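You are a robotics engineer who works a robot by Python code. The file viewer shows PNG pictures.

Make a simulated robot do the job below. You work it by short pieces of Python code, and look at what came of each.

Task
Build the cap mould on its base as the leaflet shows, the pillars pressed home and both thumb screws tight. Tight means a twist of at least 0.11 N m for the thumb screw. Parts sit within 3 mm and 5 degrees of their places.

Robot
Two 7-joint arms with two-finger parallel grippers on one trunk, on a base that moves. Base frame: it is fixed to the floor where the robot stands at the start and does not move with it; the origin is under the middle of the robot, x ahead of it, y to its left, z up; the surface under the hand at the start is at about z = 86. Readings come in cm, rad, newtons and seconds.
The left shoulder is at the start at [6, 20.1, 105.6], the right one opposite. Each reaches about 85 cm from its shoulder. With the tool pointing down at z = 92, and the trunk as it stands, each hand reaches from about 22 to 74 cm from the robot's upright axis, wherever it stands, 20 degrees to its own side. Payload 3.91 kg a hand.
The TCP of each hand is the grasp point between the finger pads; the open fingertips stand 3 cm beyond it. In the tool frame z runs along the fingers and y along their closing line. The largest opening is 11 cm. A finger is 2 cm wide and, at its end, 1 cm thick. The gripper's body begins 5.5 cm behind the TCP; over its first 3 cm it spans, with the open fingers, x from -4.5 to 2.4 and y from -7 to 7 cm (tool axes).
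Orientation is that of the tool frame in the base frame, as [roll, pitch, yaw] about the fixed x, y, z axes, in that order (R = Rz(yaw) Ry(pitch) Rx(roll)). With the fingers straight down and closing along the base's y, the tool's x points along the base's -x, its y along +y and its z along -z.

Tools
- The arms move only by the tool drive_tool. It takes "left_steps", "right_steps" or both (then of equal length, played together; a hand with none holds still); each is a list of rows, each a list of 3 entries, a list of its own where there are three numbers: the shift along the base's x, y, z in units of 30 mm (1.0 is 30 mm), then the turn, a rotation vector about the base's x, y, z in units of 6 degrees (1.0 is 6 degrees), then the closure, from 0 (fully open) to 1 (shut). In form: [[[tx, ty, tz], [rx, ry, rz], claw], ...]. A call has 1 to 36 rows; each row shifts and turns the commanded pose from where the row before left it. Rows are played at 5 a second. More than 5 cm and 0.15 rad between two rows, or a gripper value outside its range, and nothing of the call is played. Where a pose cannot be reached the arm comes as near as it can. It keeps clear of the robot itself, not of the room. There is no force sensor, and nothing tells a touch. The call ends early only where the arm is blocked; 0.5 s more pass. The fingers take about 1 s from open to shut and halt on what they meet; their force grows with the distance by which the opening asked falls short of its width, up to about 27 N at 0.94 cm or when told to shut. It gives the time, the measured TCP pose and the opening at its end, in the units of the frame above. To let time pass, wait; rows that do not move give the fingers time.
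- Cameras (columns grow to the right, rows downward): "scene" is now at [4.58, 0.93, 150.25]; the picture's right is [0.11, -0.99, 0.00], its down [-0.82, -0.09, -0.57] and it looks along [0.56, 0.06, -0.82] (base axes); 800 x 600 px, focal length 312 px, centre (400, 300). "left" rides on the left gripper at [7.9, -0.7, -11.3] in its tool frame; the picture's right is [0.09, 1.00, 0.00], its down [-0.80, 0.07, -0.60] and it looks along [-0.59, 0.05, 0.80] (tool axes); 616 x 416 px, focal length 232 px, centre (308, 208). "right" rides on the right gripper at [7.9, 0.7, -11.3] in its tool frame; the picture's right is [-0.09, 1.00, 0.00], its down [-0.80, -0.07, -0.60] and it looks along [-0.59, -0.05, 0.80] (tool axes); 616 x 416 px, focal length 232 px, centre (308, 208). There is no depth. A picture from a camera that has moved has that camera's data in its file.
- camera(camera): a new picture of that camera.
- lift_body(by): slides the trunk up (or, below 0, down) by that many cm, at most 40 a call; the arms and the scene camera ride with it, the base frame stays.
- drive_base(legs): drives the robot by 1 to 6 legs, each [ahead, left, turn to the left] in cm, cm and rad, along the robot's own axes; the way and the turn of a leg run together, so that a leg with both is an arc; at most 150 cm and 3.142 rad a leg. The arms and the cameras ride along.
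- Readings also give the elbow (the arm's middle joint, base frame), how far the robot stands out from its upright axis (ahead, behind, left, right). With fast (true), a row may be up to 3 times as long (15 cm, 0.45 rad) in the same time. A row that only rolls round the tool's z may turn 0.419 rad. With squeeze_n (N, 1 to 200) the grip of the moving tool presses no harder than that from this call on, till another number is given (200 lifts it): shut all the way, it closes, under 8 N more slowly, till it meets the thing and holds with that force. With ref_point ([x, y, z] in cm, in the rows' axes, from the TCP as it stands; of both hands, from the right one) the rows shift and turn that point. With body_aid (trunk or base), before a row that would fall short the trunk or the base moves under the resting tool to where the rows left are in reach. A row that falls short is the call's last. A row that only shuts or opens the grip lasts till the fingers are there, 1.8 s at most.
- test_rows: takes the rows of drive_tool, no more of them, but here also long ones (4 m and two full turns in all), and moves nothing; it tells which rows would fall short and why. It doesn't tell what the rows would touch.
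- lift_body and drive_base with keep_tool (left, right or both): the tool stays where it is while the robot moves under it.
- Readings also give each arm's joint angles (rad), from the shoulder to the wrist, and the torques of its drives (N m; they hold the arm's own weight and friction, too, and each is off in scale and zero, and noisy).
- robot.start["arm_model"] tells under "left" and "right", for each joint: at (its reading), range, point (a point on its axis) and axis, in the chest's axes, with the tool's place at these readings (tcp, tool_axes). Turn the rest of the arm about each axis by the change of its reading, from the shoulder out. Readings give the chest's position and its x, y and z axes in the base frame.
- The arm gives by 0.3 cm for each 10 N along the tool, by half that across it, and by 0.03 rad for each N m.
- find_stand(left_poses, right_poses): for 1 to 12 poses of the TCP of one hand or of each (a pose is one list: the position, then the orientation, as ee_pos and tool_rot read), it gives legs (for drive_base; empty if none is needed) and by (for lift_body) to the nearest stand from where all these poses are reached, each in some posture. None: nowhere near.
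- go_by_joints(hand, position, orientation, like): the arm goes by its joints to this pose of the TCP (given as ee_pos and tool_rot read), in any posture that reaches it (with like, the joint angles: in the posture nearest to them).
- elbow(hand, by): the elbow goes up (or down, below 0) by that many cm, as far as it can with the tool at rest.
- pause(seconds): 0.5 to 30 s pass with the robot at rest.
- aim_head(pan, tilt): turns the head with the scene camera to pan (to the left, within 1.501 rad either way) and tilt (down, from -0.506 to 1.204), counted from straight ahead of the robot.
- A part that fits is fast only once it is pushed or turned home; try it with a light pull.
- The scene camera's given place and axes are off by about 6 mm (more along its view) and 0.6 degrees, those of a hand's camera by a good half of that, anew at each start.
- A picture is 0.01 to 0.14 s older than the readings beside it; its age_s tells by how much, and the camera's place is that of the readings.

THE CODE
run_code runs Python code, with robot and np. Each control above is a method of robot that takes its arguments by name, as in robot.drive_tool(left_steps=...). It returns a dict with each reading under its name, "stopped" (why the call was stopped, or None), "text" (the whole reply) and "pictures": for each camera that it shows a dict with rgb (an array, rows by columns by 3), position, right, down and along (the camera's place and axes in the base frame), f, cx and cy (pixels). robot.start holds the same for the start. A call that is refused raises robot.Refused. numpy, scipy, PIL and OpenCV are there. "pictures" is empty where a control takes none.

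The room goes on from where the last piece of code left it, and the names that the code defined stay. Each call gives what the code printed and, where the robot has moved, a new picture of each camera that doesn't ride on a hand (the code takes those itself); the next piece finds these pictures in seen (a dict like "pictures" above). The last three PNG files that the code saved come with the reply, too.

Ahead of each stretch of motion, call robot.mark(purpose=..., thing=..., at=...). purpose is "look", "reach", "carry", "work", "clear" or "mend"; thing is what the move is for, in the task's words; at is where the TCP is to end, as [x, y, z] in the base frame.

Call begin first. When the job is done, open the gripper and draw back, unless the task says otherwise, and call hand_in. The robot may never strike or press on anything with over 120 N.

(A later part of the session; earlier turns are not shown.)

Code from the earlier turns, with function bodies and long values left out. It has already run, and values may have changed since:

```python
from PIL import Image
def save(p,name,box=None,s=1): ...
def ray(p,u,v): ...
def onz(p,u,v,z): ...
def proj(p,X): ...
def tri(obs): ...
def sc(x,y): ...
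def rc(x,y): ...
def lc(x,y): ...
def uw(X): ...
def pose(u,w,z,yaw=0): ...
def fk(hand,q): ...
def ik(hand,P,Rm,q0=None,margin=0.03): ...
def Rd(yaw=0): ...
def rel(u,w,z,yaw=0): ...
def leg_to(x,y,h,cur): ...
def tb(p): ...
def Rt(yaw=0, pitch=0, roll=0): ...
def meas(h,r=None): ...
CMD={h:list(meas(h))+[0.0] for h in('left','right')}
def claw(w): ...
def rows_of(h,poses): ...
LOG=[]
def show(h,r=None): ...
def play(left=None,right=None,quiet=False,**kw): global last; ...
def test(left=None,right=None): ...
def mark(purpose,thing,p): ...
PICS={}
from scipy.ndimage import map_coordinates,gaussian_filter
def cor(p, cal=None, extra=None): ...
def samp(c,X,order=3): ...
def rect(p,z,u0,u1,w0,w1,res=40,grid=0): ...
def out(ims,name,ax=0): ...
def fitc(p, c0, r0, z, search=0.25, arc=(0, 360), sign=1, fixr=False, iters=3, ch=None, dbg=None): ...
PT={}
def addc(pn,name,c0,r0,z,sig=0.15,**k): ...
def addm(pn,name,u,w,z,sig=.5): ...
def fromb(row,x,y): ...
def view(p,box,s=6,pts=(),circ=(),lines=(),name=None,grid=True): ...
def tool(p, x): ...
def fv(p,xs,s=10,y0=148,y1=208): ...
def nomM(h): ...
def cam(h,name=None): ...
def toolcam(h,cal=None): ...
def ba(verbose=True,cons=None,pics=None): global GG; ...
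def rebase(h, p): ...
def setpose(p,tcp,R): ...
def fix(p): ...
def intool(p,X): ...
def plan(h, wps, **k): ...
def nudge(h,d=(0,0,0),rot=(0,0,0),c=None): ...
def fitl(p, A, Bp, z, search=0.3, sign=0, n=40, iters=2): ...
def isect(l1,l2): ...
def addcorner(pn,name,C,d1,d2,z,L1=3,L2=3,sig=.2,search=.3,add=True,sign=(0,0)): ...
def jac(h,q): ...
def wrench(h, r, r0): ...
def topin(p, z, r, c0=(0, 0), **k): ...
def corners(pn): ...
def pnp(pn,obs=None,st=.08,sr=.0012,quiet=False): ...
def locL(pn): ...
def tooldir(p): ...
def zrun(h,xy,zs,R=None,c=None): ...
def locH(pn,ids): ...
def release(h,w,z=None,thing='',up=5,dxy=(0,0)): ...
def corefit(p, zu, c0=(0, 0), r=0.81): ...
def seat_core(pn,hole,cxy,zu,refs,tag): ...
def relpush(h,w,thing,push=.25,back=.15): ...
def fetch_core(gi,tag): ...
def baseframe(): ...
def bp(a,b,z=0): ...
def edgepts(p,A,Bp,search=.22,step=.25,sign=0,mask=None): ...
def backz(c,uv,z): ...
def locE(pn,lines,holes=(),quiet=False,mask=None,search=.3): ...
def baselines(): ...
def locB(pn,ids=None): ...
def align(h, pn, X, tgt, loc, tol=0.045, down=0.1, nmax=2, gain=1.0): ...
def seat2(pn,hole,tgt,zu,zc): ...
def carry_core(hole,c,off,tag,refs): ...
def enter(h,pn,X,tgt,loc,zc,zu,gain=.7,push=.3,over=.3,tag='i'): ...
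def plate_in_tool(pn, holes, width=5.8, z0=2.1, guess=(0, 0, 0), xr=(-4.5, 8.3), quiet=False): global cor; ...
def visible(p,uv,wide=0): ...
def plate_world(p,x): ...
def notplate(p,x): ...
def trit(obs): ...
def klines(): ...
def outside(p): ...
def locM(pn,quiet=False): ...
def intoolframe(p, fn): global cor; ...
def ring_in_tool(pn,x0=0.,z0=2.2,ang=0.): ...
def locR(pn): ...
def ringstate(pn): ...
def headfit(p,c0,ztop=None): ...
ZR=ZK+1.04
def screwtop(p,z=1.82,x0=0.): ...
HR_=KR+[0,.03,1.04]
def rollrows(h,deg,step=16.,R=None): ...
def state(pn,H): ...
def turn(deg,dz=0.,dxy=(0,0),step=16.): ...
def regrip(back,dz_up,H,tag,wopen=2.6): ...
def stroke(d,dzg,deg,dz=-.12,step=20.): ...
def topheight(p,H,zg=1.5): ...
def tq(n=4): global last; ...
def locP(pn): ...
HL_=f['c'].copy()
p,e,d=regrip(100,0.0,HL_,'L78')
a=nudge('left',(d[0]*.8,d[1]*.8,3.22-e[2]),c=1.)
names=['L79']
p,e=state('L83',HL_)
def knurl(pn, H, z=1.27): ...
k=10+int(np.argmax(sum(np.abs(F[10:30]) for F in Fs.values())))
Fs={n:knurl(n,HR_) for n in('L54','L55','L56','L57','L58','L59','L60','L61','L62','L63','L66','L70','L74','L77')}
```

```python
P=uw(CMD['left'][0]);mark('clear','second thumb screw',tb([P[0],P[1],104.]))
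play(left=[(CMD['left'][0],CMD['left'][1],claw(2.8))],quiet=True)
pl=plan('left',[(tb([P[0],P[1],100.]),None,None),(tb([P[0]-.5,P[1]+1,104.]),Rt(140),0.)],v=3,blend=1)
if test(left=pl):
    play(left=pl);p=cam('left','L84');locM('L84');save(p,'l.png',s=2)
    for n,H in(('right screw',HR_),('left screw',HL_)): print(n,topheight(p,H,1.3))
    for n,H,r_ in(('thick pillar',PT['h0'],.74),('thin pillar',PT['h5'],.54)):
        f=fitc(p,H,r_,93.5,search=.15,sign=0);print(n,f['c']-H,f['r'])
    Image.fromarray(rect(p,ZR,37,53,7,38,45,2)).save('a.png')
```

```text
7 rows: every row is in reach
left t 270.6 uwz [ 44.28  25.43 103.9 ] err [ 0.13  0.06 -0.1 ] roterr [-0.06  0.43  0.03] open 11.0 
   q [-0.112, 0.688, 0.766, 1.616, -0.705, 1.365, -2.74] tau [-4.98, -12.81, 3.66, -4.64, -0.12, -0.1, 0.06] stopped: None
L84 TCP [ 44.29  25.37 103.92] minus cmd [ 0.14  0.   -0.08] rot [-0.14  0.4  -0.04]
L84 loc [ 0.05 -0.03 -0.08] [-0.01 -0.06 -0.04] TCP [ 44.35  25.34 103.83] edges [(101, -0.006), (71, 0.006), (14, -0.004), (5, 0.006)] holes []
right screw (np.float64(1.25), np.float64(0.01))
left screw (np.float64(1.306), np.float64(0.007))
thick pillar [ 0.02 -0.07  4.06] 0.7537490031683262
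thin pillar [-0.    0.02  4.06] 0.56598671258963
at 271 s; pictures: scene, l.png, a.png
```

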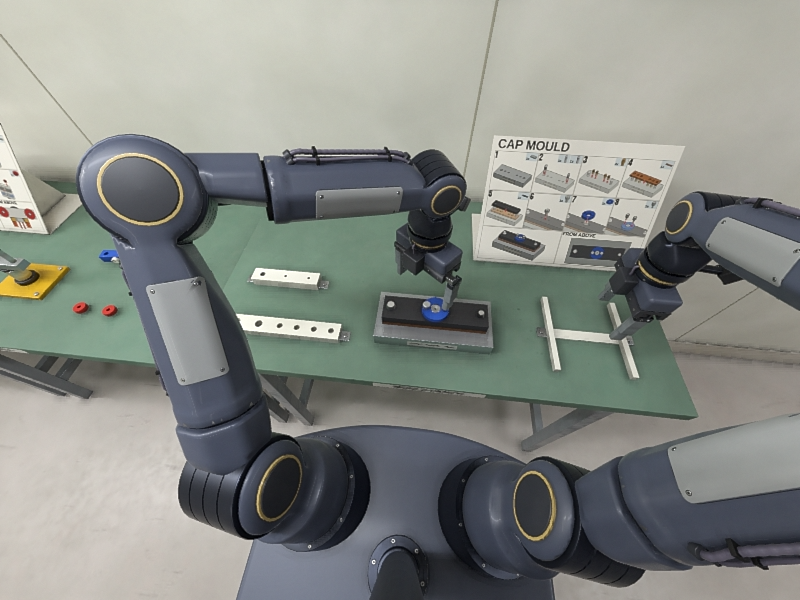

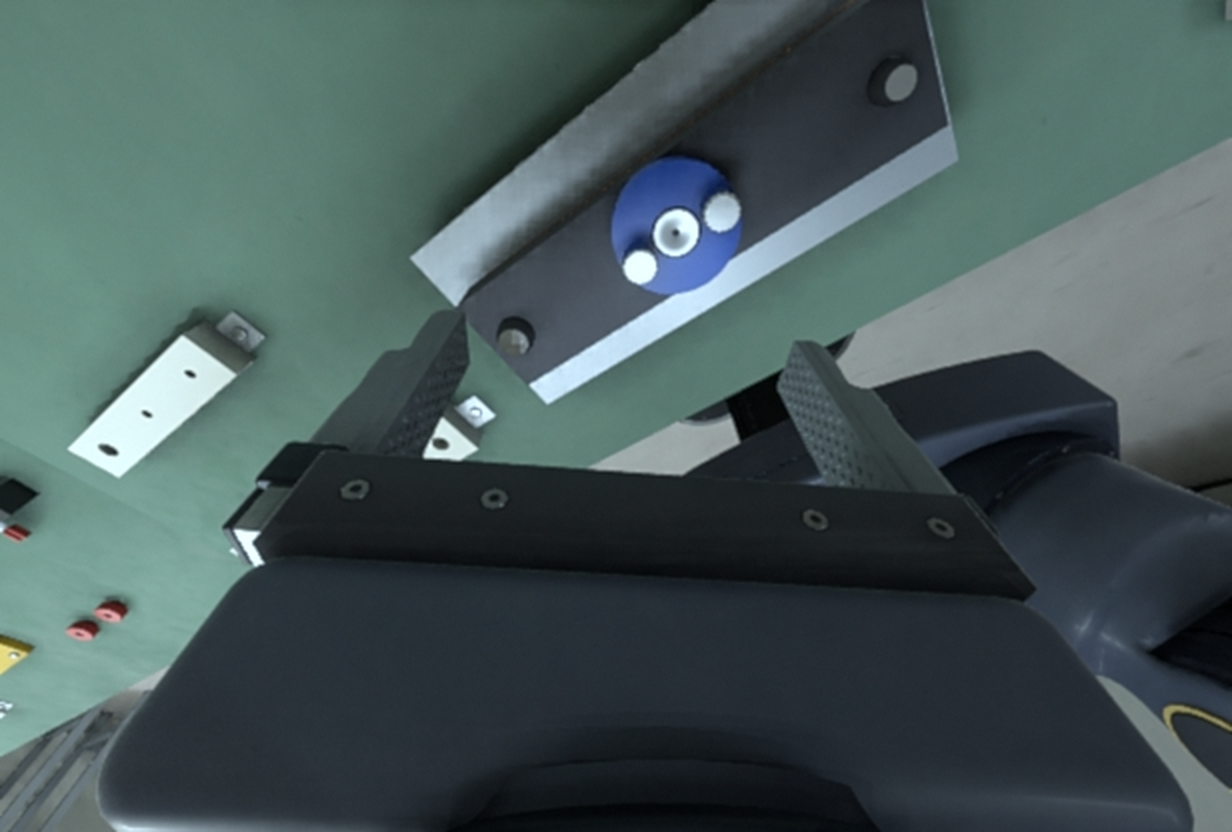

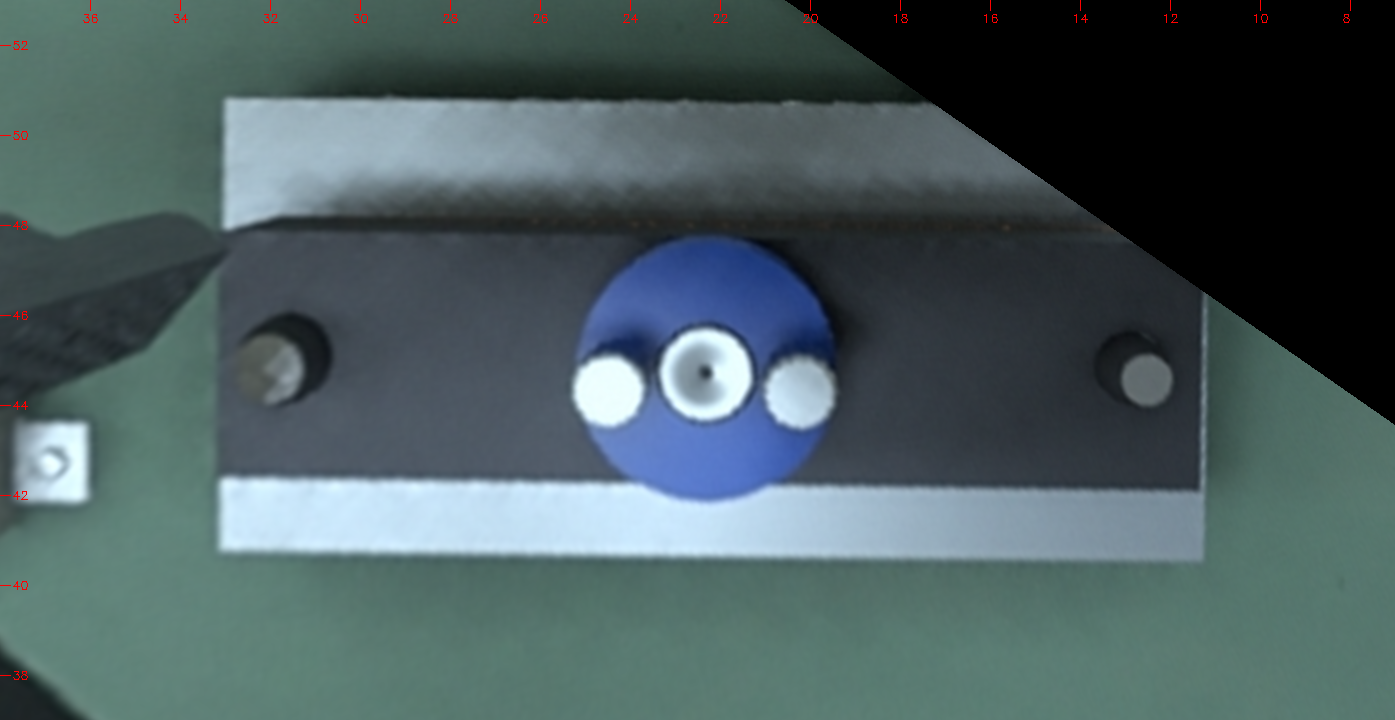

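```python
tgt=tb([38,48,108])
pl=plan('left',[(tgt,None,None)],v=3.6)
if test(left=pl):
    mark('clear','cap mould',tgt);play(left=pl)
    S5=cam('scene','S5');save(S5,'s.png',(350,265,520,370),8)
```

```text
9 rows: every row is in reach
left t 273.6 uwz [ 37.99  47.99 107.88] err [-0.01 -0.01 -0.12] roterr [-0.28  0.16 -0.09] open 11.0 
   q [1.124, 0.557, 1.77, 1.936, -0.792, 1.618, -3.011] tau [-2.84, -10.34, 4.16, -3.88, -0.03, -0.06, 0.03] stopped: None
at 274 s; pictures: scene, s.png
```

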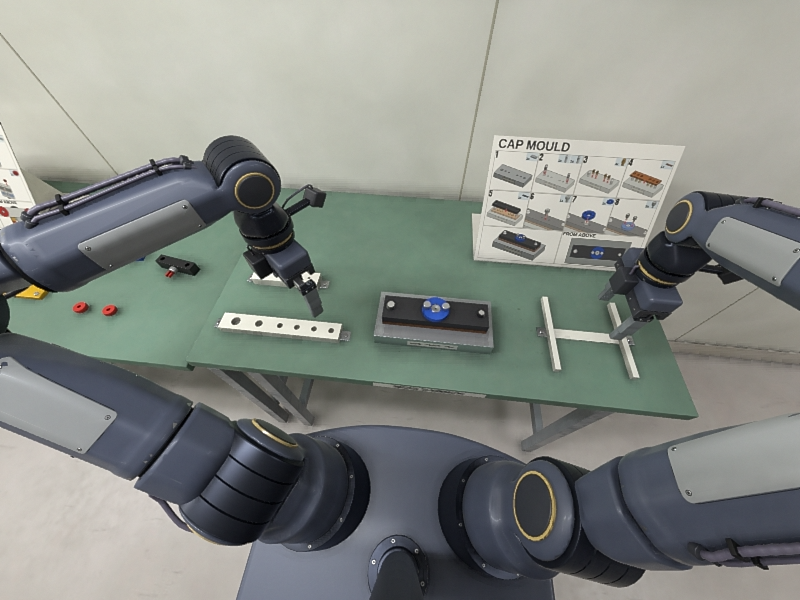

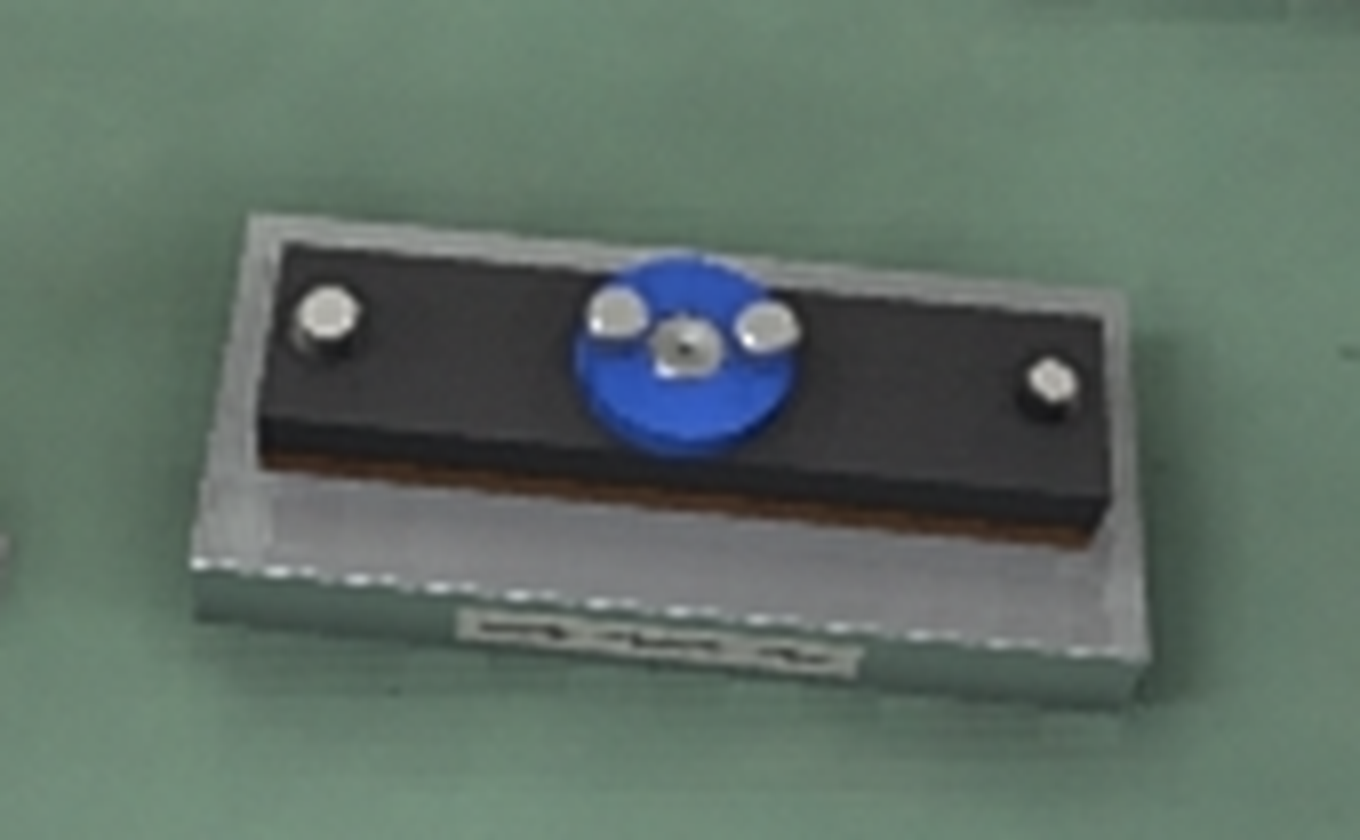

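Request:
hand_in()

```text
Handed in.
```

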